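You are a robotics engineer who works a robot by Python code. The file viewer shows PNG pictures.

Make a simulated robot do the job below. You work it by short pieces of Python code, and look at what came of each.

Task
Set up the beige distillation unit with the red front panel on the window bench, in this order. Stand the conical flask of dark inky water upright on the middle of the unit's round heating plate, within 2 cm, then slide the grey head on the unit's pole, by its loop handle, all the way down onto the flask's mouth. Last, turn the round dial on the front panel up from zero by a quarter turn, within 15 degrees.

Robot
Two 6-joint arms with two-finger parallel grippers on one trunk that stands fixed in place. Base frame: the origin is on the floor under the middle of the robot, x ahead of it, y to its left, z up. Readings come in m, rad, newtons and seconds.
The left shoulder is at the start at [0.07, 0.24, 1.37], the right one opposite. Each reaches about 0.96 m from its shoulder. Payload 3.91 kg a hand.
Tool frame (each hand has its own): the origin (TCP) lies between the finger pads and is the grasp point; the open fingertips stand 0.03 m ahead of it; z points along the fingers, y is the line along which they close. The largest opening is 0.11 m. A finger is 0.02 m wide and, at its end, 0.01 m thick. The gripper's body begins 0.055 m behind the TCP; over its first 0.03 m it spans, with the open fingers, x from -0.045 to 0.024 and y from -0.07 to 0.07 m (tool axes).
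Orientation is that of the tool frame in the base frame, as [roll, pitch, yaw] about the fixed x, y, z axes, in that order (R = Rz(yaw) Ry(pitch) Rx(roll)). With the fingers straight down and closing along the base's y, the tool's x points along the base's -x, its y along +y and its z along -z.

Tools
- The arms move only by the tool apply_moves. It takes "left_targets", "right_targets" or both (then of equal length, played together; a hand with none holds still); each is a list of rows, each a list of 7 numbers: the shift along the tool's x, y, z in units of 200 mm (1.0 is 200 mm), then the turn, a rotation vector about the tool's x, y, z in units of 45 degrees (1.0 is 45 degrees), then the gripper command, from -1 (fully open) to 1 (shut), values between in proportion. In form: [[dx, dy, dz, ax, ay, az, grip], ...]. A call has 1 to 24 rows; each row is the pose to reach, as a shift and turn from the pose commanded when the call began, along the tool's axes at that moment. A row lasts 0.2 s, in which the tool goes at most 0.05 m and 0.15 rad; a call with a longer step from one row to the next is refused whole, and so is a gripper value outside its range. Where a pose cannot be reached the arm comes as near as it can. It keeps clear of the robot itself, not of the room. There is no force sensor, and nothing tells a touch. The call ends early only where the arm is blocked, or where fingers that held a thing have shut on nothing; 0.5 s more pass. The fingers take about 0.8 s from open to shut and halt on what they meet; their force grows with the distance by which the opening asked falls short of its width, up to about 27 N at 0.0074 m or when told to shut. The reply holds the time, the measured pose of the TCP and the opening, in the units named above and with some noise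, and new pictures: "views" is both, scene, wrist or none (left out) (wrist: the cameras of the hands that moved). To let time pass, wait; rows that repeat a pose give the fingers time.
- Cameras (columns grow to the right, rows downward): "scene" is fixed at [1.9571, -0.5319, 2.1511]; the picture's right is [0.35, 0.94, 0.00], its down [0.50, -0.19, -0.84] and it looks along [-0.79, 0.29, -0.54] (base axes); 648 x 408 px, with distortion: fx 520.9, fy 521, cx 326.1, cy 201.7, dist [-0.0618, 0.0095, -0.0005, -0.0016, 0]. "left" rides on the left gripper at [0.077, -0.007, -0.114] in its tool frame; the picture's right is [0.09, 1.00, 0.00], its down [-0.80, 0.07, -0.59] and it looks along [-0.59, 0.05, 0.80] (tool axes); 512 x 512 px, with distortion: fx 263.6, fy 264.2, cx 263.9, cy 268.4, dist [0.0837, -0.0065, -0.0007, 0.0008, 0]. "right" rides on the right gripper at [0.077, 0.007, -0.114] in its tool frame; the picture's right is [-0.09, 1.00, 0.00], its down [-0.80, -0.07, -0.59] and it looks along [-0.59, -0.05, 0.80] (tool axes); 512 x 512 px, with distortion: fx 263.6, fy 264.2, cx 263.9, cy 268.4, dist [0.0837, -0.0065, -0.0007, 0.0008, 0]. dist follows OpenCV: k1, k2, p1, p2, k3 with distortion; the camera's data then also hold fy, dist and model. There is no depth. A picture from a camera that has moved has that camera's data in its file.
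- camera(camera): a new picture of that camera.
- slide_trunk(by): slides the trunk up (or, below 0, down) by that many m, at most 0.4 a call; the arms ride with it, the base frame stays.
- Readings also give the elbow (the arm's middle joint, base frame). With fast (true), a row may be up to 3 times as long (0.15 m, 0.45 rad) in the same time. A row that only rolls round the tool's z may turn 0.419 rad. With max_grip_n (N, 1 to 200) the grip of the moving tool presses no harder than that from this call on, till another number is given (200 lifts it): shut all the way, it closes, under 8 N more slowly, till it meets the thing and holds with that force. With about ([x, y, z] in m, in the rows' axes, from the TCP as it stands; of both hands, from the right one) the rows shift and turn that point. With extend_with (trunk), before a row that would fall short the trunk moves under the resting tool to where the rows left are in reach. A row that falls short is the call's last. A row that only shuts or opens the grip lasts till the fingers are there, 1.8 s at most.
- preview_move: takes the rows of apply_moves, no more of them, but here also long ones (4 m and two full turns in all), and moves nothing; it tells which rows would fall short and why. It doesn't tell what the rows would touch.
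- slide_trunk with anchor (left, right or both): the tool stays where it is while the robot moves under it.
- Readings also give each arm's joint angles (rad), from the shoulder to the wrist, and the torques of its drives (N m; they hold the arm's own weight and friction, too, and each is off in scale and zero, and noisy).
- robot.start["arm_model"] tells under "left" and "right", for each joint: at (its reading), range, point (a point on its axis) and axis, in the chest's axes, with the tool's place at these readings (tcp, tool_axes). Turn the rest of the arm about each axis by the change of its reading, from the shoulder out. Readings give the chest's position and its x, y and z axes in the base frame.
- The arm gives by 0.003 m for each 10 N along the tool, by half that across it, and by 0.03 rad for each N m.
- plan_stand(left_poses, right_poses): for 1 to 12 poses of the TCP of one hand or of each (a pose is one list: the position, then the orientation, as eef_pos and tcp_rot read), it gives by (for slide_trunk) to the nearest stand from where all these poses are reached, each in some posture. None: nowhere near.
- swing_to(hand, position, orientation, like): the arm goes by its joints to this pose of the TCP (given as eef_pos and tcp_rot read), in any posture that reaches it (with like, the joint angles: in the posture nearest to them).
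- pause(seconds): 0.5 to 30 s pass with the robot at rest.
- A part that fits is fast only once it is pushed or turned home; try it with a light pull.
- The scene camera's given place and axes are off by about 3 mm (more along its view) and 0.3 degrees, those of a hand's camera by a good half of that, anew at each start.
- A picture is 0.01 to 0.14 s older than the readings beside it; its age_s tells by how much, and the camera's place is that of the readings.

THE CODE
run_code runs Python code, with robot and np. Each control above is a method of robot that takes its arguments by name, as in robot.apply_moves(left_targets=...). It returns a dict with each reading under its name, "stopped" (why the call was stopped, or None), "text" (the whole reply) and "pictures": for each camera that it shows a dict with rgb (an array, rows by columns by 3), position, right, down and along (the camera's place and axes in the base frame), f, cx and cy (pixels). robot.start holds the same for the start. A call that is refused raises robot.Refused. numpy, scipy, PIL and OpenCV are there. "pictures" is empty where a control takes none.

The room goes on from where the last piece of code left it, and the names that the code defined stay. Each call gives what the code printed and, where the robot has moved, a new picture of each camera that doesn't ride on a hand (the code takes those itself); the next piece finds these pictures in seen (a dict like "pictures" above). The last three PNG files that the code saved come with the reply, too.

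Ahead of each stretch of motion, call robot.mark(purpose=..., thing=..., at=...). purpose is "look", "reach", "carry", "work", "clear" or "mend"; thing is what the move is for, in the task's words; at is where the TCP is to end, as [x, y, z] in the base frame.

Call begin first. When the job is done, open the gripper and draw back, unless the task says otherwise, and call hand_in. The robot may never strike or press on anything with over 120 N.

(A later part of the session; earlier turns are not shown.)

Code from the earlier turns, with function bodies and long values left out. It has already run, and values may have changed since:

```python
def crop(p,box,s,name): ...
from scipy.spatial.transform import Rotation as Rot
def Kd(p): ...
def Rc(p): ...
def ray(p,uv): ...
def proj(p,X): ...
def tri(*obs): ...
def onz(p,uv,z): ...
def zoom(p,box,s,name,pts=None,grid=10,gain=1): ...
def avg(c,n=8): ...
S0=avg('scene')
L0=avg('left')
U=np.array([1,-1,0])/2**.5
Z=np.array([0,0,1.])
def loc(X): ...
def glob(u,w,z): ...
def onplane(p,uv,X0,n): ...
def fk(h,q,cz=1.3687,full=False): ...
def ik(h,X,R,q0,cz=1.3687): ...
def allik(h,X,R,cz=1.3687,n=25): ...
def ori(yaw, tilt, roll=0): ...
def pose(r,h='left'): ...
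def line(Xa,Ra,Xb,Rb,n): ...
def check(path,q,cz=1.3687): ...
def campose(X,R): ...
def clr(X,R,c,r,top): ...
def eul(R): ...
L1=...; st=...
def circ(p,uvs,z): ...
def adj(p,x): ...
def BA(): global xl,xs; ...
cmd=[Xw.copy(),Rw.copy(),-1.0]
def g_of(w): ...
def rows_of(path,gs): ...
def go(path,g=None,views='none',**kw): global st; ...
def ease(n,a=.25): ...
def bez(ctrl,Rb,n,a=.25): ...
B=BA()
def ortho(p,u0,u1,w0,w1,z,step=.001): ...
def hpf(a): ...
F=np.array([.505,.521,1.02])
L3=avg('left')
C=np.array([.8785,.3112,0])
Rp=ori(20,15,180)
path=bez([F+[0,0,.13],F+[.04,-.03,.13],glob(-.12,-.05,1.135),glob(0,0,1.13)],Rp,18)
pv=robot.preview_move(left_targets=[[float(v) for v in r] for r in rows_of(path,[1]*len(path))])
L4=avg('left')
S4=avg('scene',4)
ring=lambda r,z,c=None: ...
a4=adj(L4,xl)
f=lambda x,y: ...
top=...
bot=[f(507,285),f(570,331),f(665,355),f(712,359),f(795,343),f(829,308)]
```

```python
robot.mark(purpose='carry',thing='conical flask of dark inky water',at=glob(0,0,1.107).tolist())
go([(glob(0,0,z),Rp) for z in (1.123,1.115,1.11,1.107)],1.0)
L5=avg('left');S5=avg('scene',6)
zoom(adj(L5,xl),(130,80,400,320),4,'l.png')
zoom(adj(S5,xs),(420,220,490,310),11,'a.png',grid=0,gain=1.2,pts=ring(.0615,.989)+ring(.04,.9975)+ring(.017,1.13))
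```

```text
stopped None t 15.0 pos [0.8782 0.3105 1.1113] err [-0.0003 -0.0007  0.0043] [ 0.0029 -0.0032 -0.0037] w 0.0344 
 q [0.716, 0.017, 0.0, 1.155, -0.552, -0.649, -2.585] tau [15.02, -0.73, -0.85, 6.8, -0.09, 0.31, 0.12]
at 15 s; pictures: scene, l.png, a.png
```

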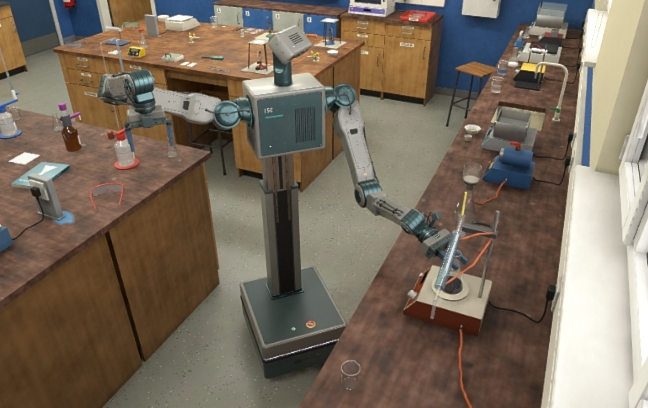

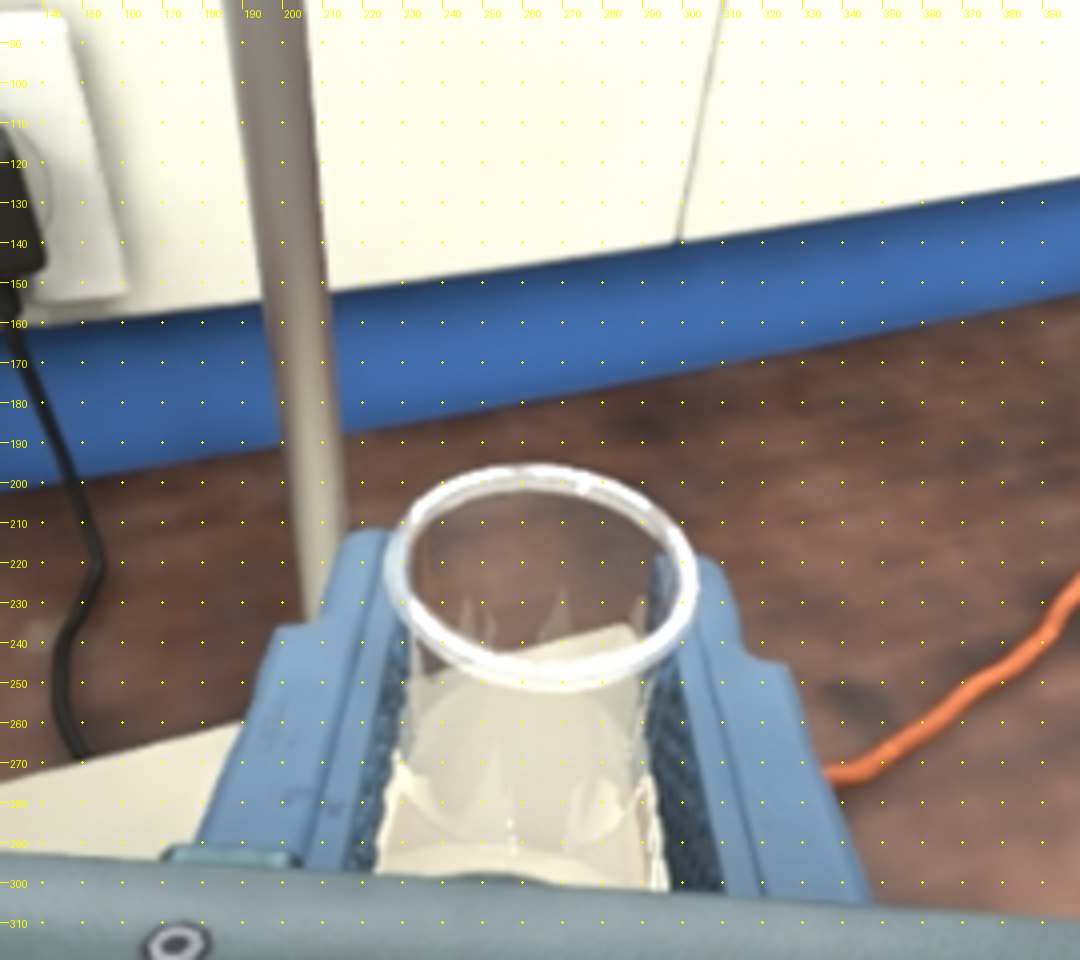

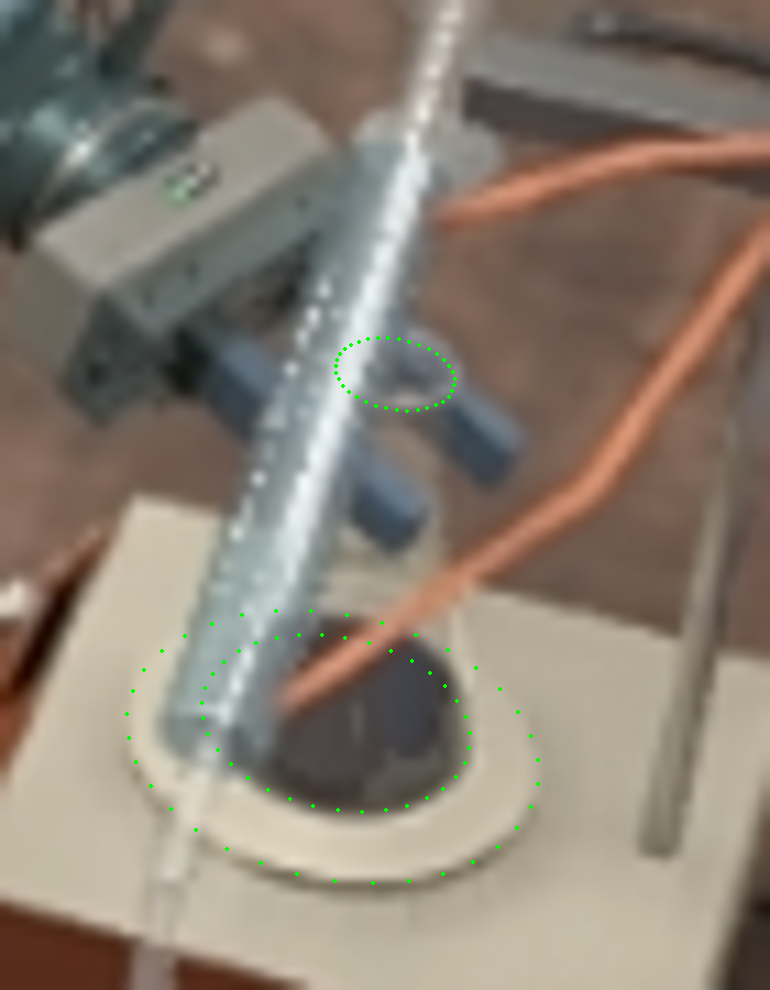

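```python
qc=np.array(st['left_joint angles']);print(st['chest position'])
Xr=glob(0,0,1.11)-.095*Rp[:,2]
qr=check([(Xr,Rp)],qc)
def segd(Q,a,b):
    d=b-a;t=np.clip((Q-a)@d/(d@d),0,1);return np.linalg.norm(Q-a-t[:,None]*d,axis=1).min()
def hpts(wd): return np.array([[x,y,z] for x in(-.01,.01) for y in(-wd/2-.012,-wd/2,wd/2,wd/2+.012) for z in (.03,0,-.03)]+[[x,y,z] for x in(-.045,.024) for y in(-.075,-.035,0,.035,.075) for z in (-.055,-.09)]+[[.1,0,-.11],[.07,0,-.10]])
def clr2(X,R,wd,dz=0):
    Q=X+hpts(wd)@R.T
    return np.array([segd(Q,glob(0,0,1.0),glob(0,0,1.36-dz))-.022,segd(Q,glob(-.045,.03,1.235-dz),glob(-.045,.09,1.235-dz))-.008,segd(Q,glob(.05,0,1.26-dz),glob(.25,0,1.16-dz))-.02])
for yaw in(-25,-35):
  Rh=ori(yaw,0,270);H=glob(-.045,.06,1.235);Xh=H-.09*Rh[:,2]
  qh,e=ik('left',Xh,Rh,[0.91,0.376,0,0.921,-1.627,0.8,-2.734]);print(qh,e)
  for t in np.linspace(0,1,9):
    X,R=fk('left',qr+(qh-qr)*t);print(loc(X),R[:,2],clr2(X,R,.07))
  check([(H,Rh),(H-.07*Z,Rh)],qh)
```

```text
[0.0023, -0.003, 1.3692]
[0.7923 0.2798 1.1346] [ 0.9077  0.3304 -0.2588] [ 0.53 -0.05  1.54 -0.52 -0.84 -2.73] 0.0 el [0.3  0.22 1.03] cam [0.71 0.25 1.24]
[ 0.6644  0.5237  0.      1.3007 -1.6841  0.7078 -2.4522] 2.9124853031674883e-09
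[-0.0388 -0.0832  1.1346] [ 0.9077  0.3304 -0.2588] [0.0476 0.1121 0.1256]
[-0.0599 -0.046   1.1759] [ 0.9247  0.3791 -0.0354] [0.0134 0.0587 0.0847]
[-0.0752 -0.0221  1.216 ] [0.9215 0.3488 0.171 ] [0.0018 0.0371 0.0626]
[-0.0843 -0.0088  1.2496] [0.9102 0.2483 0.3315] [0.0061 0.012  0.0591]
[-0.0884 -0.0025  1.2722] [0.9008 0.098  0.423 ] [0.0106 0.0147 0.0626]
[-0.0906  0.0012  1.2814] [ 0.8989 -0.0738  0.4319] [0.0149 0.0142 0.067 ]
[-0.0952  0.0062  1.2767] [ 0.9042 -0.2358  0.3563] [0.0243 0.005  0.0767]
[-0.1068  0.0152  1.26  ] [ 0.9103 -0.3591  0.2058] [0.0446 0.0186 0.1017]
[-0.1296  0.0292  1.235 ] [ 0.9063 -0.4226  0.    ] [0.0805 0.0555 0.1313]
[0.8891 0.3854 1.235 ] [ 0.9063 -0.4226  0.    ] [ 0.88  0.37  0.98 -1.72  0.71 -2.64] 0.0 el [0.38 0.39 1.14] cam [0.75 0.36 1.24]
[0.8891 0.3854 1.165 ] [ 0.9063 -0.4226  0.    ] [ 0.83  0.35  0.88 -1.54  0.68 -2.88] 0.0 el [0.37 0.38 1.13] cam [0.75 0.36 1.16]
[ 0.764   0.5428  0.      1.1023 -1.4475  0.9114 -2.6978] 3.399050342716845e-09
[-0.0388 -0.0832  1.1346] [ 0.9077  0.3304 -0.2588] [0.0476 0.1121 0.1256]
[-0.0519 -0.0429  1.1749] [ 0.9345  0.3542 -0.0345] [0.0089 0.0529 0.0813]
[-0.0615 -0.015   1.2135] [0.9378 0.3035 0.1684] [-0.012   0.0246  0.0528]
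[-0.0675  0.0025  1.2455] [0.9277 0.1875 0.3229] [-0.0098  0.0142  0.0442]
[-0.0716  0.013   1.2669] [0.9125 0.0253 0.4084] [-0.0015  0.0127  0.0474]
[-0.0765  0.0199  1.2756] [ 0.8968 -0.1572  0.4137] [0.0073 0.0058 0.0557]
[-0.0859  0.0264  1.2717] [ 0.8802 -0.3325  0.3388] [ 0.022  -0.0058  0.0723]
[-0.1039  0.0344  1.257 ] [ 0.8573 -0.4767  0.1944] [0.0477 0.0131 0.1033]
[-0.1336  0.0444  1.235 ] [ 0.8192 -0.5736  0.    ] [0.0878 0.0592 0.1378]
[0.8891 0.3854 1.235 ] [ 0.8192 -0.5736  0.    ] [ 0.96  0.39  0.82 -1.54  0.9  -2.84] 0.0 el [0.39 0.4  1.17] cam [0.75 0.39 1.24]
[0.8891 0.3854 1.165 ] [ 0.8192 -0.5736  0.    ] [ 0.91  0.37  0.72 -1.44  0.89 -3.  ] 0.005 el [0.39 0.39 1.15] cam [0.75 0.39 1.16]
at 15 s; pictures: none, as the robot has not moved
```

```python
Rh=ori(-25,0,90);H=glob(-.045,.06,1.235);Xh=H-.085*Rh[:,2]
def spline(keys,n,a=.2):
    from scipy.interpolate import PchipInterpolator
    K=np.array(keys,float);f=PchipInterpolator(K[:,0],K[:,1:]);return [(glob(*k[:3]),ori(*k[3:])) for k in f(ease(n,a))]
keys=[[0,0,0,1.107,20,15,180],[.22,-.036,-.068,1.13,20,15,178],[.45,-.095,-.078,1.17,10,11,145],[.75,-.128,-.025,1.215,-11,5,110],[1,*loc(Xh),-25,0,90]]
path=spline(keys,20,.15)
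q=check(path,qc)
pr=(cmd[0],cmd[1])
for X,R in path: print(loc(X),clr2(X,R,.07),round(np.linalg.norm(X-pr[0]),3),round(Rot.from_matrix(R@pr[1].T).magnitude(),3));pr=(X,R)
check([(H,Rh),(H-.075*Z,Rh)],q)
```

```text
[0.8746 0.309  1.1077] [ 0.9077  0.3304 -0.2588] [ 0.71  0.01  1.16 -0.56 -0.65 -2.58] 0.0 el [0.35 0.24 1.07] cam [0.79 0.28 1.21]
[0.863  0.3028 1.1101] [ 0.9077  0.3304 -0.2588] [ 0.68 -0.    1.22 -0.56 -0.68 -2.6 ] 0.0 el [0.34 0.24 1.06] cam [0.78 0.27 1.21]
[0.8442 0.2942 1.1146] [ 0.9077  0.3304 -0.2588] [ 0.63 -0.02  1.31 -0.55 -0.72 -2.63] 0.0 el [0.33 0.23 1.05] cam [0.76 0.26 1.22]
[0.8238 0.2879 1.121 ] [ 0.9077  0.3304 -0.2588] [ 0.59 -0.03  1.4  -0.53 -0.77 -2.65] 0.0 el [0.31 0.23 1.04] cam [0.74 0.26 1.22]
[0.8079 0.2876 1.1282] [ 0.9077  0.3304 -0.2588] [ 0.56 -0.04  1.48 -0.51 -0.81 -2.67] 0.0 el [0.3  0.23 1.03] cam [0.72 0.26 1.23]
[0.7953 0.2937 1.1366] [ 0.9123  0.321  -0.2544] [ 0.54 -0.02  1.54 -0.47 -0.83 -2.65] 0.0 el [0.3  0.23 1.03] cam [0.71 0.27 1.24]
[0.7809 0.3032 1.147 ] [ 0.9283  0.2857 -0.2381] [ 0.51  0.02  1.61 -0.38 -0.84 -2.57] 0.0 el [0.29 0.25 1.02] cam [0.69 0.29 1.25]
[0.7673 0.3135 1.158 ] [ 0.948   0.2342 -0.2158] [ 0.48  0.07  1.68 -0.26 -0.84 -2.44] 0.0 el [0.28 0.27 1.02] cam [0.67 0.32 1.25]
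[0.7572 0.3222 1.1686] [ 0.9647  0.1784 -0.1937] [ 0.46  0.13  1.73 -0.14 -0.83 -2.32] 0.0 el [0.27 0.29 1.01] cam [0.65 0.35 1.25]
[0.7524 0.3306 1.1782] [ 0.9772  0.1205 -0.1745] [ 0.45  0.18  1.75 -0.02 -0.82 -2.24] 0.0 el [0.26 0.32 1.02] cam [0.64 0.37 1.25]
[0.752  0.3428 1.188 ] [ 0.9867  0.0505 -0.1545] [ 0.45  0.25  1.75  0.13 -0.79 -2.17] 0.0 el [0.26 0.34 1.02] cam [0.64 0.4  1.26]
[0.7551 0.3568 1.1975] [ 0.9907 -0.0262 -0.1339] [ 0.46  0.33  1.73  0.31 -0.75 -2.12] 0.0 el [0.26 0.37 1.03] cam [0.65 0.42 1.26]
[0.7608 0.3705 1.2061] [ 0.9882 -0.1031 -0.113 ] [ 0.48  0.39  1.69  0.5  -0.7  -2.12] 0.0 el [0.26 0.4  1.04] cam [0.66 0.45 1.25]
[0.7683 0.3818 1.2134] [ 0.9804 -0.174  -0.0923] [ 0.5   0.44  1.63  0.69 -0.67 -2.14] 0.0 el [0.27 0.42 1.05] cam [0.67 0.47 1.25]
[0.7767 0.3904 1.2194] [ 0.9691 -0.2361 -0.0718] [ 0.53  0.47  1.57  0.87 -0.65 -2.19] 0.0 el [0.27 0.43 1.06] cam [0.69 0.49 1.25]
[0.7857 0.3991 1.2249] [ 0.9543 -0.2943 -0.0513] [ 0.57  0.49  1.5   1.05 -0.65 -2.26] 0.0 el [0.28 0.43 1.08] cam [0.7  0.5  1.25]
[0.7956 0.4081 1.2296] [ 0.9367 -0.3487 -0.0308] [ 0.61  0.5   1.42  1.22 -0.66 -2.34] 0.0 el [0.29 0.44 1.09] cam [0.72 0.52 1.24]
[0.8044 0.4155 1.2329] [ 0.9203 -0.3909 -0.0137] [ 0.64  0.51  1.35  1.36 -0.68 -2.41] 0.0 el [0.3  0.44 1.1 ] cam [0.73 0.53 1.24]
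[0.8101 0.4199 1.2345] [ 0.9099 -0.4149 -0.0034] [ 0.67  0.51  1.3   1.43 -0.7  -2.45] 0.0 el [0.31 0.44 1.1 ] cam [0.74 0.54 1.24]
[0.812  0.4214 1.235 ] [ 0.9063 -0.4226  0.    ] [ 0.68  0.51  1.29  1.45 -0.71 -2.46] 0.0 el [0.31 0.44 1.1 ] cam [0.74 0.54 1.24]
[-0.0012 -0.0043  1.1077] [0.0123 0.0996 0.0981] 0.005 0.0
[-0.005  -0.0169  1.1101] [0.0116 0.1073 0.1088] 0.013 0.001
[-0.0122 -0.0363  1.1146] [0.0095 0.1118 0.1138] 0.021 0.005
[-0.0222 -0.0551  1.121 ] [0.0204 0.1109 0.1173] 0.022 0.01
[-0.0332 -0.0666  1.1282] [0.0317 0.1102 0.1196] 0.017 0.015
[-0.0465 -0.0712  1.1366] [0.0348 0.1088 0.118 ] 0.016 0.052
[-0.0633 -0.0747  1.147 ] [0.0412 0.1098 0.1132] 0.02 0.143
[-0.0802 -0.077   1.158 ] [0.0507 0.1024 0.1111] 0.02 0.184
[-0.0935 -0.078   1.1686] [0.0592 0.0954 0.1129] 0.017 0.171
[-0.1029 -0.0754  1.1782] [0.0647 0.0898 0.115 ] 0.014 0.137
[-0.1118 -0.0671  1.188 ] [0.0678 0.0818 0.1172] 0.016 0.138
[-0.1195 -0.055   1.1975] [0.0687 0.0735 0.1176] 0.017 0.138
[-0.1252 -0.0413  1.2061] [0.0687 0.0664 0.1182] 0.017 0.133
[-0.1279 -0.028   1.2134] [0.0685 0.061  0.1189] 0.015 0.123
[-0.128  -0.016   1.2194] [0.068  0.0571 0.1193] 0.013 0.112
[-0.1278 -0.0034  1.2249] [0.0687 0.0533 0.1209] 0.014 0.106
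[-0.1272  0.0099  1.2296] [0.0708 0.0509 0.1234] 0.014 0.1
[-0.1261  0.0214  1.2329] [0.0737 0.0507 0.1254] 0.012 0.078
[-0.1253  0.0285  1.2345] [0.0758 0.0513 0.1267] 0.007 0.044
[-0.1249  0.0309  1.235 ] [0.0765 0.0516 0.1271] 0.002 0.014
[0.8891 0.3854 1.235 ] [ 0.9063 -0.4226  0.    ] [ 0.88  0.37  0.98  1.42 -0.71 -2.64] 0.0 el [0.38 0.39 1.14] cam [0.82 0.5  1.24]
[0.8891 0.3854 1.16  ] [ 0.9063 -0.4226  0.    ] [ 0.83  0.35  0.87  1.61 -0.68 -2.9 ] 0.0 el [0.37 0.38 1.12] cam [0.82 0.5  1.16]
at 15 s; pictures: none, as the robot has not moved
```

```python
Xa=glob(0,0,1.109);Xr=Xa-.075*Rp[:,2]
robot.mark(purpose='clear',thing='conical flask of dark inky water',at=Xr.tolist())
go([(cmd[0],cmd[1])]+[(Xa-d*Rp[:,2],Rp) for d in (.015,.045,.075)],g_of(.07))
assert not st['stopped'] and st['left_gripper_width']>.06
L6=avg('left',4);S6=avg('scene',4)
keys=[[0,*loc(Xr),20,15,180],[.35,-.09,-.078,1.168,7,11,146],[.7,-.126,-.028,1.213,-10,5,113],[1,*loc(Xh),-25,0,90]]
path=spline(keys,17,.12)
pr=(cmd[0],cmd[1]);mx=0
for X,R in path: mx=max(mx,Rot.from_matrix(R@pr[1].T).magnitude());pr=(X,R)
print(mx,np.min([clr2(X,R,.07) for X,R in path],0))
assert mx<.149
robot.mark(purpose='reach',thing="loop handle of the grey head",at=H.tolist())
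go(path,g_of(.055))
L7=avg('left');S7=avg('scene',6)
zoom(adj(L6,xl),(0,0,512,340),2,'b.png',grid=0,pts=[glob(0,0,1.132)]+ring(.0615,.989))
zoom(adj(L7,xl),(0,0,512,340),2.4,'l.png',grid=20,pts=[glob(-.045,.03,1.235),glob(-.045,.09,1.235)])
zoom(adj(S7,xs),(390,170,510,340),6,'a.png',grid=0,gain=1.2)
```

```text
stopped None t 17.8 pos [0.8115 0.2833 1.1273] err [ 0.0011 -0.0031 -0.0011] [-0.0004  0.003  -0.0046] w 0.0704 
 q [0.562, -0.04, 0.0, 1.478, -0.517, -0.806, -2.7] tau [15.78, -1.19, -0.77, 8.8, -0.31, 1.13, -0.01]
0.12086186876078166 [0.0327 0.0494 0.1109]
stopped None t 22.3 pos [0.8134 0.4211 1.2365] err [ 0.0014 -0.0003  0.0015] [ 0.0055 -0.0001  0.0025] w 0.0551 
 q [0.674, 0.52, 0.0, 1.297, 1.45, -0.709, -2.454] tau [16.0, 5.97, -0.83, 7.86, 0.34, 0.79, -0.06]
at 22 s; pictures: scene, b.png, l.png, a.png
```

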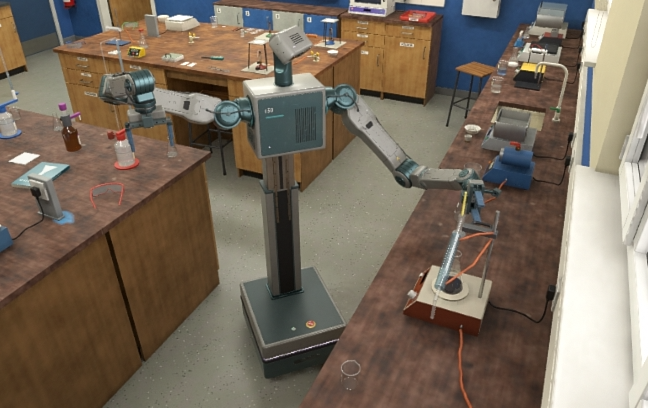

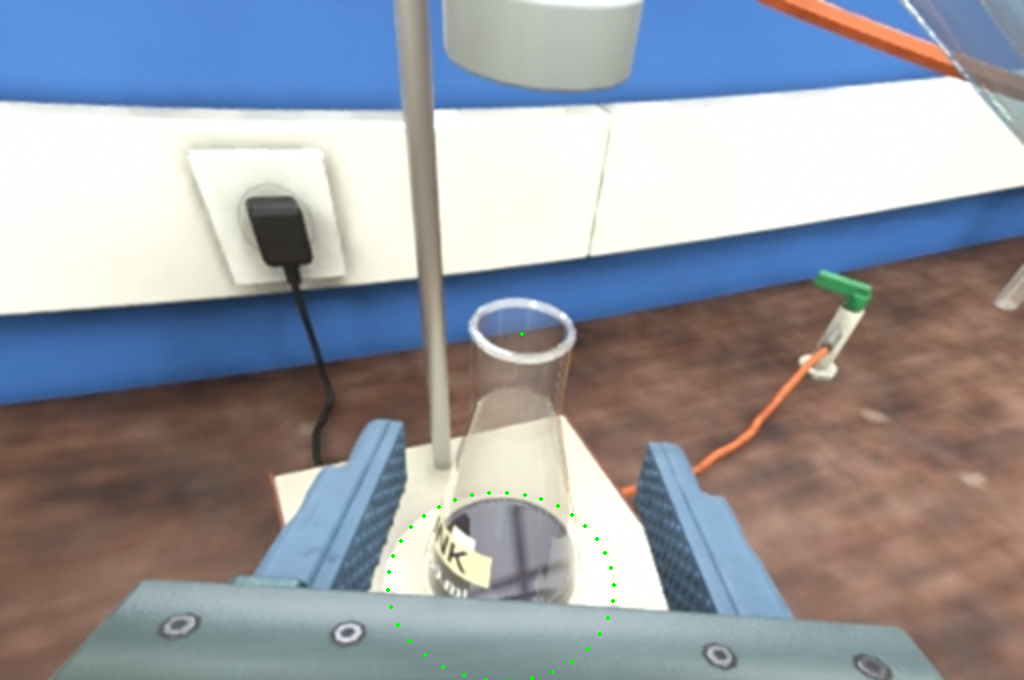

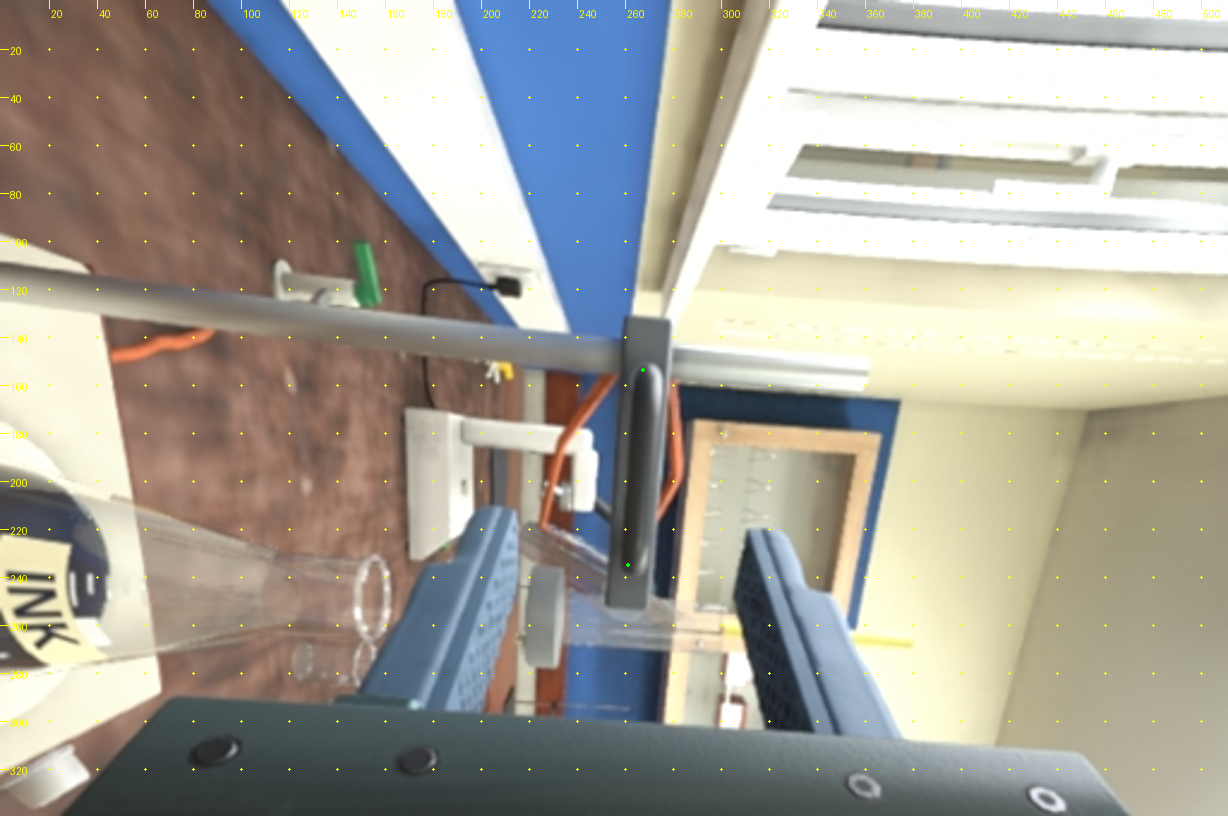

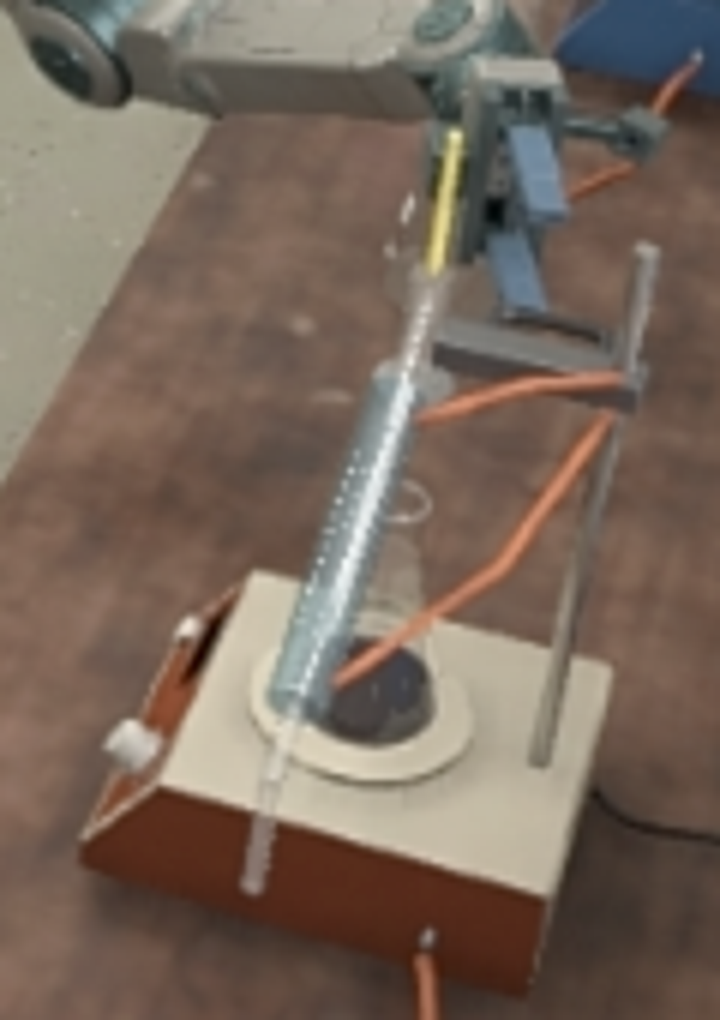

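```python
a7=adj(L7,xl);s0=adj(S0,xs)
print([loc(onplane(a7,uv,glob(-.04,0,0),U)) for uv in [(268.5,151),(262.5,241),(260.5,196),(271.5,196)]])
print([loc(onplane(a7,uv,glob(-.011,0,0),U)) for uv in [(260,131),(278.5,132),(252,252),(268,252)]])
for z in (1.235,1.238):
  print([loc(onz(s0,uv,z)) for uv in [(474.5,221.5),(482,223),(490.5,226)]])
print('beam',[loc(onz(s0,uv,1.243)) for uv in [(463,222.8),(462,226.5),(482,226.3),(481,230.3)]])
print('mouth',tri((a7,(154.5,248.5)),(adj(L6,xl),(261,164)),(adj(S7,xs),(456.7,253))))
print('cap',[loc(onplane(a7,uv,C,U)) for uv in [(221,236),(218.5,277),(234,236),(232,278)]])
zoom(a7,(130,120,330,300),5.5,'l.png')
```

```text
[array([-0.04  ,  0.0926,  1.2359]), array([-0.04  ,  0.0241,  1.2366]), array([-0.04  ,  0.0599,  1.2323]), array([-0.04  ,  0.0606,  1.241 ])]
[array([-0.011 ,  0.1105,  1.2286]), array([-0.011 ,  0.111 ,  1.2441]), array([-0.011 ,  0.0073,  1.2284]), array([-0.011 ,  0.0084,  1.2438])]
[array([-0.0455,  0.0358,  1.235 ]), array([-0.047 ,  0.0588,  1.235 ]), array([-0.0413,  0.086 ,  1.235 ])]
[array([-0.0409,  0.0361,  1.238 ]), array([-0.0424,  0.0592,  1.238 ]), array([-0.0368,  0.0863,  1.238 ])]
beam [array([-0.0115,  0.0057,  1.243 ]), array([0.0096, 0.0071, 1.243 ]), array([-0.0167,  0.0631,  1.243 ]), array([0.0059, 0.0641, 1.243 ])]
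mouth (array([0.8803, 0.3124, 1.133 ]), [array([-0.2, -1. ]), array([-1. , -0.9]), array([-0.5,  0. ])])
cap [array([-0.    ,  0.0186,  1.1971]), array([-0.    , -0.024 ,  1.1958]), array([-0.    ,  0.0195,  1.2098]), array([-0.    , -0.0241,  1.2097])]
at 22 s; pictures: l.png
```

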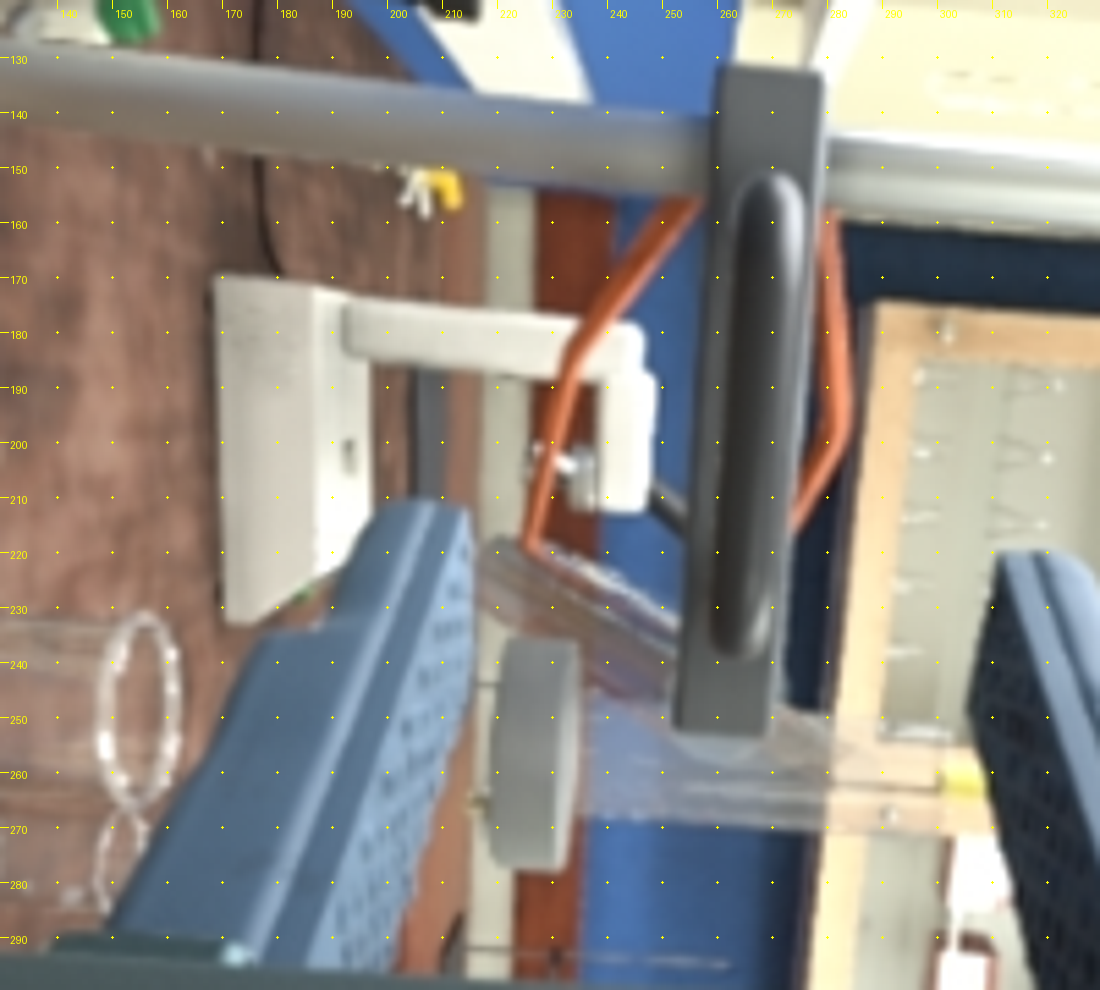

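```python
H=glob(-.052,.057,1.236)
robot.mark(purpose='reach',thing="loop handle of the grey head",at=H.tolist())
path=bez([H],Rh,4)
go(path+[path[-1]],[g_of(.055),g_of(.045),g_of(.04),g_of(.035),1.0],max_grip_n=25)
L8=avg('left');S8=avg('scene',6)
zoom(adj(L8,xl),(60,100,400,340),3.2,'l.png',grid=20)
zoom(adj(S8,xs),(430,170,520,280),9,'a.png',grid=0,gain=1.2)
```

```text
stopped None t 24.3 pos [0.8812 0.3875 1.2348] err [-0.0008 -0.0008 -0.0012] [-0.0008  0.0006 -0.0015] w 0.0096 
 q [0.853, 0.382, 0.0, 1.037, 1.412, -0.716, -2.602] tau [17.16, 3.53, -0.85, 8.7, 0.22, 0.5, 0.07]
at 24 s; pictures: scene, l.png, a.png
```

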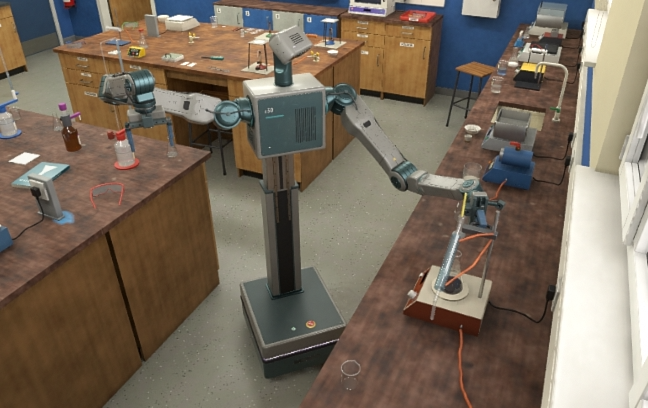

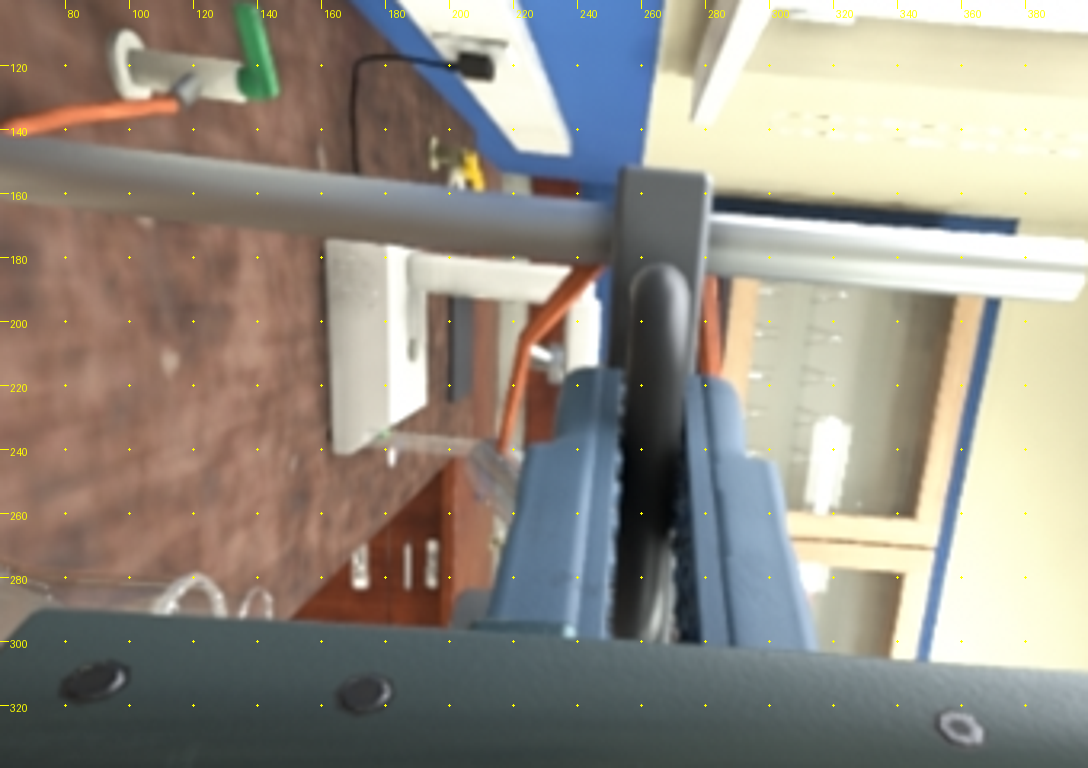

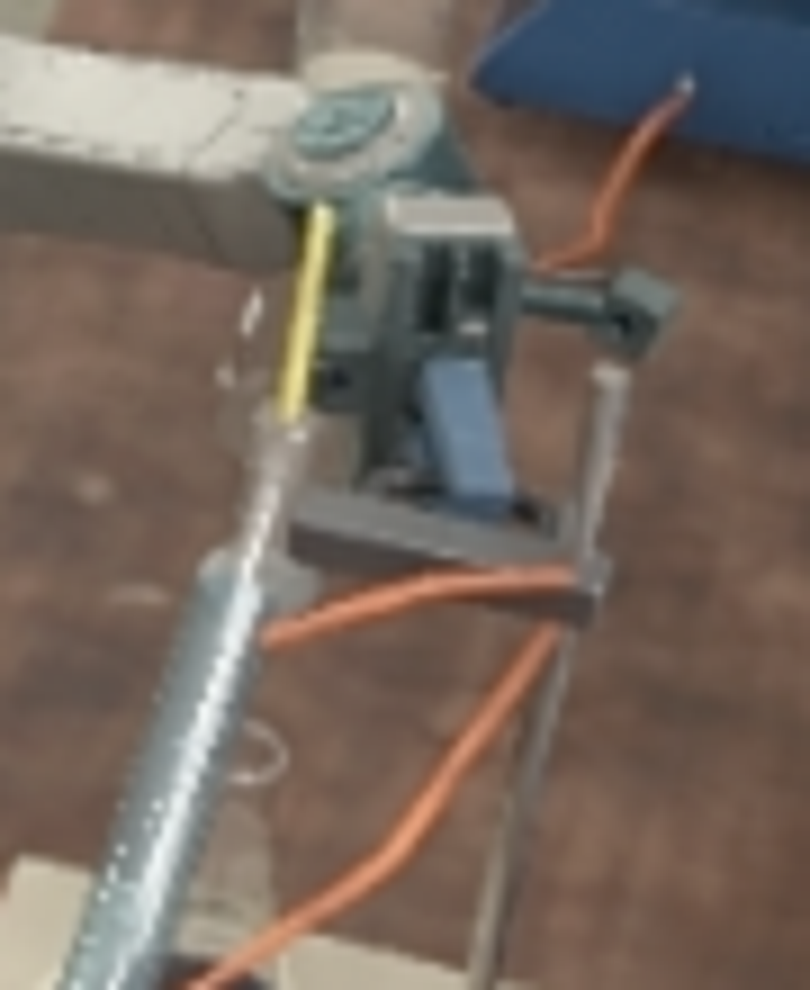

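```python
robot.mark(purpose='work',thing="grey head, by its loop handle",at=(H-.066*Z).tolist())
go([(H-.059*e*Z,Rh) for e in ease(7,.3)],1.0)
L9=avg('left');S9=avg('scene',6)
zoom(adj(L9,xl),(60,100,400,340),3.2,'l.png',grid=20)
zoom(adj(S9,xs),(420,190,510,310),9,'a.png',grid=0,gain=1.2)
```

```text
stopped None t 26.1 pos [0.8825 0.386  1.1769] err [ 0.0005 -0.0023 -0.0001] [-0.0003 -0.003  -0.0045] w 0.0096 
 q [0.813, 0.367, 0.0, 0.941, 1.569, -0.684, -2.81] tau [16.45, 4.84, -0.78, 7.2, 0.05, 0.81, -0.08]
at 26 s; pictures: scene, l.png, a.png
```

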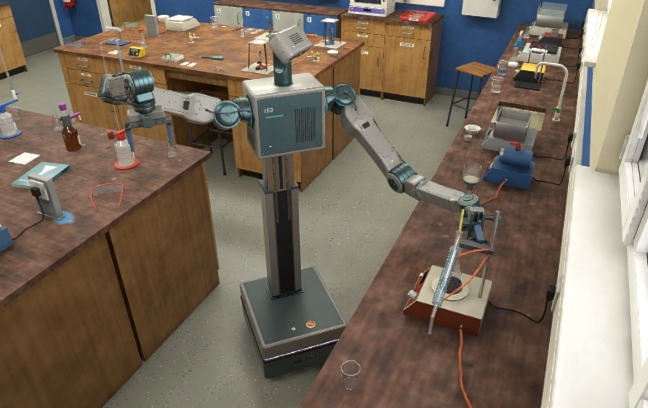

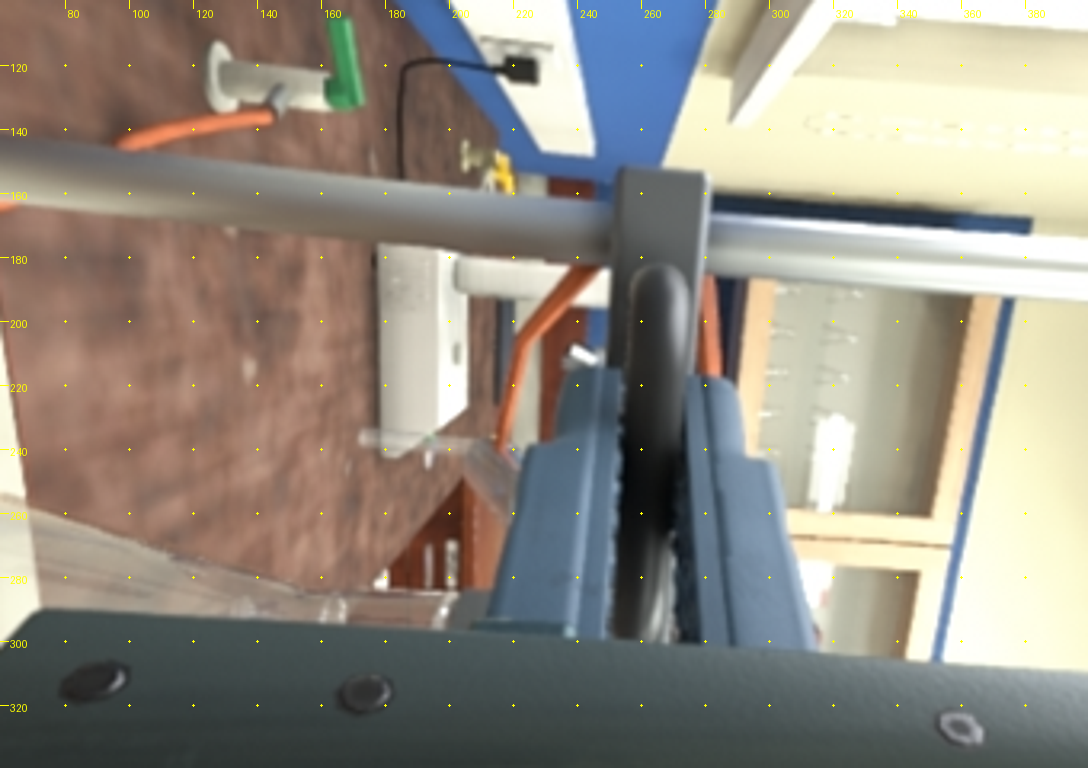

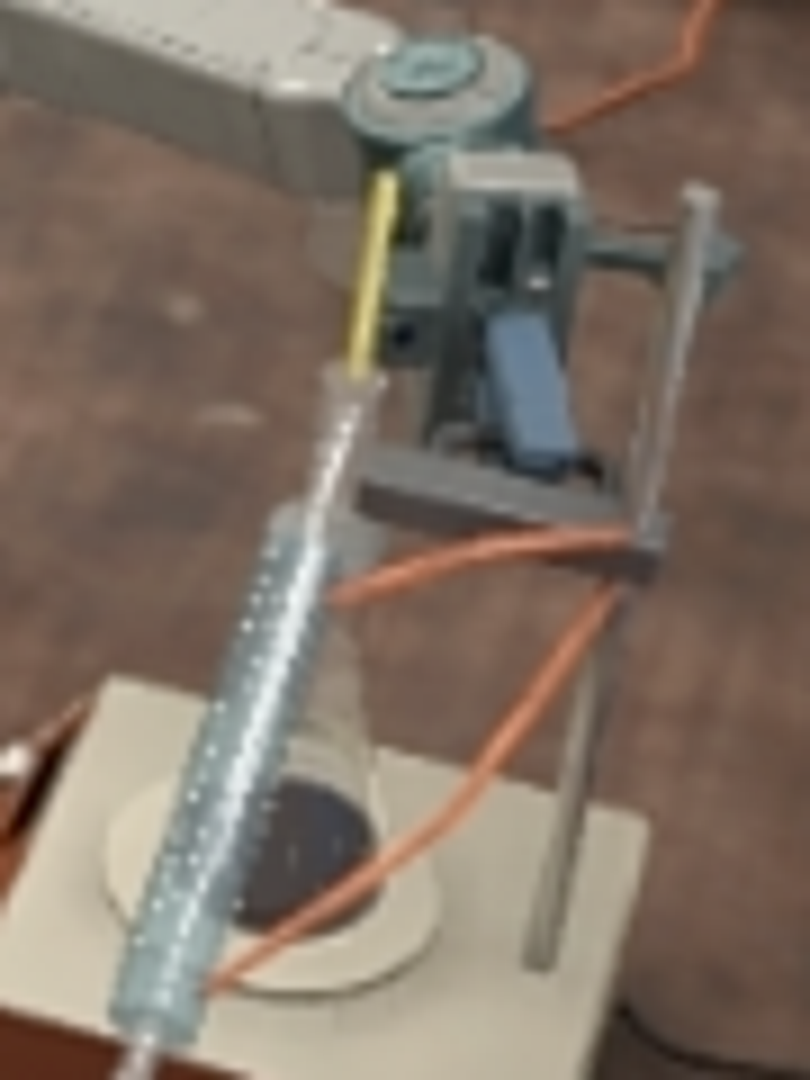

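```python
go([(H-d*Z,Rh) for d in (.062,.065,.067)],1.0)
L10=avg('left');S10=avg('scene',6)
zoom(L9,(150,260,240,305),10,'b.png',grid=10)
zoom(L10,(150,260,240,305),10,'l.png',grid=10)
zoom(adj(S10,xs),(420,190,510,310),7,'a.png',grid=0,gain=1.2)
```

```text
stopped None t 27.0 pos [0.882  0.3861 1.1756] err [-0.     -0.0022  0.0066] [-0.0003 -0.003  -0.0045] w 0.0096 
 q [0.815, 0.367, 0.0, 0.93, 1.58, -0.684, -2.822] tau [11.03, 3.77, -0.82, 2.53, -0.63, -0.65, -0.15]
at 27 s; pictures: scene, b.png, l.png, a.png
```

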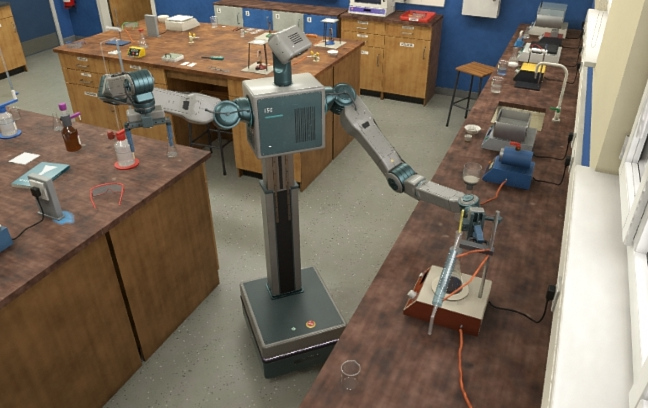

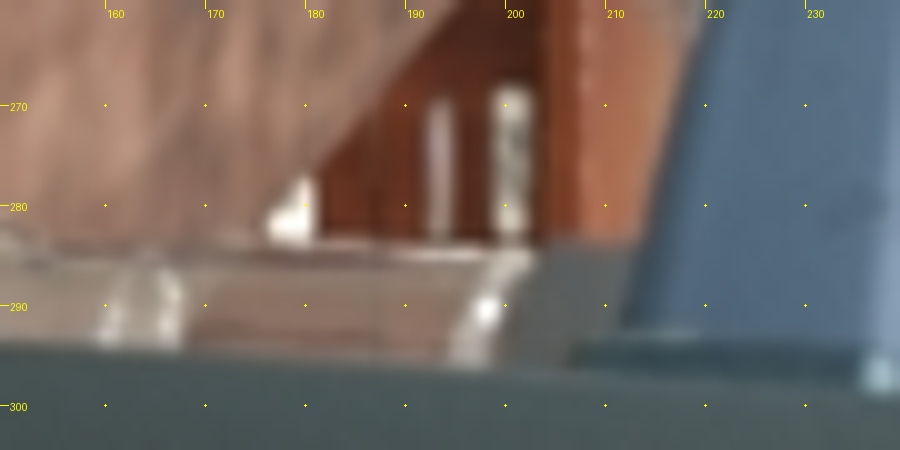

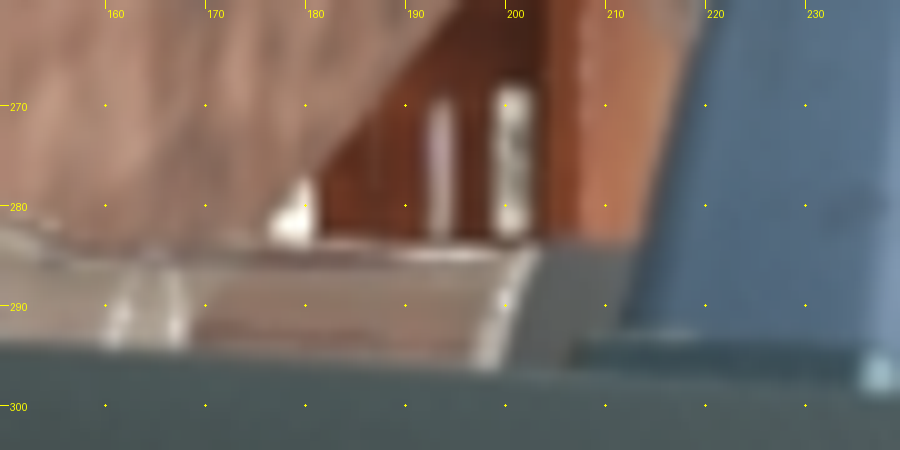

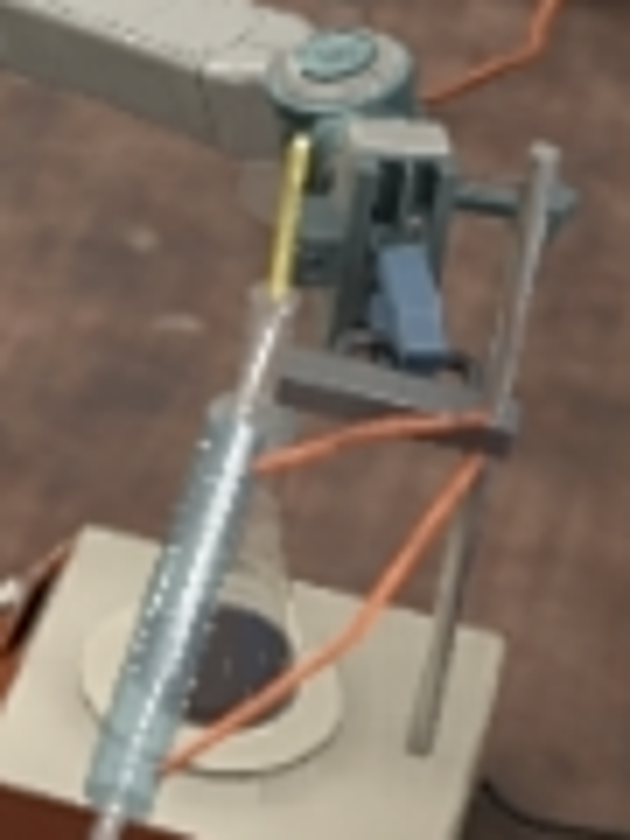

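```python
Hd=H-.061*Z;Xr=Hd-.07*Rh[:,2]
robot.mark(purpose='clear',thing="loop handle of the grey head",at=Xr.tolist())
go([(cmd[0],cmd[1])]+[(Hd-d*Rh[:,2],Rh) for d in (.015,.043,.07)],g_of(.05))
L11=avg('left');S11=avg('scene',6)
zoom(adj(L11,xl),(60,110,330,310),4,'l.png',grid=20)
D=B['dial'].copy();Rd=ori(45,34.7,135);Xd=D-.075*Rd[:,2];print(loc(D),loc(Xd))
keys=[[0,*loc(Xr),-25,0,90],[.35,-.125,-.09,1.14,0,13,105],[.7,-.04,-.18,1.065,25,26,122],[1,*loc(Xd),45,34.7,135]]
path=spline(keys,17,.15)
q=check(path,np.array(st['left_joint angles']))
pr=(cmd[0],cmd[1])
for X,R in path: print(loc(X),clr2(X,R,.05,.06),round(np.linalg.norm(X-pr[0]),3),round(Rot.from_matrix(R@pr[1].T).magnitude(),3),(X+hpts(.05)@R.T)[:,2].min().round(3));pr=(X,R)
check([(D-.016*Rd[:,2],ori(45,34.7,r)) for r in (135,180,225)],q)
print(robot.preview_move(left_targets=[[float(v) for v in r] for r in rows_of(path,[g_of(.05)]*len(path))])['text'])
```

```text
stopped None t 29.9 pos [0.8195 0.4176 1.1754] err [ 0.0009 -0.0003  0.0004] [ 0.001  -0.0002 -0.0025] w 0.0499 
 q [0.637, 0.483, 0.0, 1.197, 1.581, -0.675, -2.655] tau [15.26, 6.43, -0.87, 8.81, 0.27, 0.7, 0.01]
[ 0.0514 -0.1216  0.9644] [ 0.0514 -0.1833  1.0071]
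[0.8142 0.4147 1.1744] [ 0.9133 -0.4072 -0.0088] [ 0.62  0.47  1.23  1.52 -0.65 -2.61] 0.0 el [0.3  0.43 1.08] cam [0.74 0.53 1.18]
[0.8015 0.4049 1.172 ] [ 0.9322 -0.3601 -0.0352] [ 0.57  0.47  1.33  1.36 -0.61 -2.47] 0.0 el [0.28 0.43 1.07] cam [0.72 0.52 1.18]
[0.7825 0.3891 1.167 ] [ 0.9561 -0.2827 -0.0773] [ 0.5   0.45  1.47  1.06 -0.59 -2.23] 0.0 el [0.26 0.42 1.05] cam [0.7  0.49 1.18]
[0.764  0.3724 1.1601] [ 0.9725 -0.1984 -0.1219] [ 0.44  0.41  1.59  0.75 -0.61 -2.01] 0.0 el [0.25 0.41 1.04] cam [0.67 0.47 1.18]
[0.747  0.3563 1.1521] [ 0.9796 -0.1131 -0.1663] [ 0.4   0.36  1.69  0.49 -0.68 -1.85] 0.0 el [0.24 0.39 1.02] cam [0.65 0.44 1.19]
[0.7314 0.3408 1.1431] [ 0.9772 -0.028  -0.2104] [ 0.37  0.3   1.76  0.27 -0.76 -1.77] 0.0 el [0.23 0.36 1.01] cam [0.63 0.42 1.19]
[0.7181 0.3238 1.1328] [ 0.9655  0.0559 -0.2544] [ 0.34  0.21  1.82  0.09 -0.85 -1.74] 0.0 el [0.22 0.33 1.  ] cam [0.61 0.39 1.18]
[0.7102 0.2988 1.119 ] [ 0.9442  0.1379 -0.2991] [ 0.33  0.09  1.84 -0.1  -0.92 -1.75] 0.0 el [0.22 0.28 0.99] cam [0.6  0.36 1.18]
[0.7078 0.2698 1.1031] [ 0.9141  0.2161 -0.3432] [ 0.33 -0.04  1.82 -0.3  -0.95 -1.76] 0.0 el [0.22 0.23 0.99] cam [0.6  0.32 1.17]
[0.7106 0.2415 1.0865] [ 0.8763  0.2891 -0.3853] [ 0.34 -0.15  1.77 -0.49 -0.97 -1.75] 0.0 el [0.22 0.18 0.99] cam [0.6  0.28 1.16]
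[0.7185 0.2186 1.0707] [ 0.8327  0.3557 -0.4243] [ 0.36 -0.23  1.68 -0.66 -0.98 -1.71] 0.0 el [0.23 0.15 1.  ] cam [0.61 0.25 1.15]
[0.7306 0.2034 1.0565] [ 0.785   0.4156 -0.4594] [ 0.41 -0.28  1.58 -0.79 -1.01 -1.64] 0.0 el [0.24 0.13 1.02] cam [0.63 0.22 1.15]
[0.744  0.1884 1.0428] [ 0.7335  0.4688 -0.4921] [ 0.46 -0.31  1.46 -0.9  -1.05 -1.56] 0.0 el [0.26 0.12 1.03] cam [0.65 0.2  1.14]
[0.7584 0.1729 1.0294] [ 0.6791  0.5155 -0.5225] [ 0.52 -0.33  1.33 -0.99 -1.1  -1.47] 0.0 el [0.28 0.11 1.04] cam [0.67 0.18 1.13]
[0.7727 0.1579 1.0171] [ 0.6262  0.5537 -0.5489] [ 0.59 -0.34  1.19 -1.05 -1.14 -1.38] 0.0 el [0.3  0.1  1.06] cam [0.69 0.16 1.12]
[0.7821 0.1484 1.0096] [ 0.5926  0.5748 -0.5643] [ 0.64 -0.35  1.08 -1.08 -1.18 -1.32] 0.0 el [0.32 0.1  1.07] cam [0.7  0.14 1.12]
[0.7852 0.1452 1.0071] [ 0.5813  0.5813 -0.5693] [ 0.66 -0.35  1.04 -1.09 -1.18 -1.3 ] 0.0 el [0.32 0.1  1.08] cam [0.7  0.14 1.12]
[-0.1186  0.0277  1.1744] [0.0693 0.0402 0.1198] 0.005 0.021 1.099
[-0.1207  0.0118  1.172 ] [0.0666 0.0422 0.1184] 0.016 0.064 1.097
[-0.1229 -0.0128  1.167 ] [0.0664 0.0515 0.1182] 0.025 0.101 1.093
[-0.1243 -0.0377  1.1601] [0.0711 0.0632 0.1214] 0.026 0.106 1.087
[-0.1249 -0.0611  1.1521] [0.0793 0.078  0.1277] 0.025 0.105 1.08
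[-0.125  -0.0831  1.1431] [0.0897 0.0939 0.1365] 0.024 0.103 1.073
[-0.1224 -0.1045  1.1328] [0.1002 0.1106 0.146 ] 0.024 0.102 1.065
[-0.1103 -0.1278  1.119 ] [0.1066 0.1285 0.1538] 0.03 0.102 1.053
[-0.0915 -0.15    1.1031] [0.1127 0.1485 0.1596] 0.033 0.1 1.04
[-0.0694 -0.168   1.0865] [0.1188 0.1686 0.1667] 0.033 0.097 1.027
[-0.0477 -0.1786  1.0707] [0.1224 0.1852 0.1733] 0.029 0.092 1.015
[-0.0283 -0.1808  1.0565] [0.1211 0.1961 0.1773] 0.024 0.086 1.004
[-0.0083 -0.1819  1.0428] [0.1212 0.2083 0.1809] 0.024 0.082 0.994
[ 0.0128 -0.1827  1.0294] [0.1238 0.2225 0.184 ] 0.025 0.079 0.984
[ 0.0336 -0.1832  1.0171] [0.1286 0.2374 0.1864] 0.024 0.071 0.972
[ 0.0469 -0.1833  1.0096] [0.1329 0.2474 0.1843] 0.015 0.043 0.965
[ 0.0514 -0.1833  1.0071] [0.1345 0.2508 0.1835] 0.005 0.014 0.963
[0.8195 0.1796 0.9735] [ 0.5813  0.5813 -0.5693] [ 0.75 -0.26  0.83 -1.05 -1.09 -1.18] 0.0 el [0.35 0.14 1.09] cam [0.74 0.17 1.08]
[0.8195 0.1796 0.9735] [ 0.5813  0.5813 -0.5693] [ 0.75 -0.26  0.83 -1.05 -1.09 -1.97] 0.0 el [0.35 0.14 1.09] cam [0.78 0.14 1.1 ]
[0.8195 0.1796 0.9735] [ 0.5813  0.5813 -0.5693] [ 0.75 -0.26  0.83 -1.05 -1.09 -2.75] 0.0 el [0.35 0.14 1.09] cam [0.81 0.1  1.08]
left hand would fall short: row 11, 12, 13, 14, 15, 16, 17 (row 11: the arm would meet the robot's body; short by 0.006 m and 0.017 rad; the last pose is in reach with the trunk moved by -0.3 m; with extend_with the robot looks for a place from which the rows are in reach)
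at 30 s; pictures: scene, l.png
```

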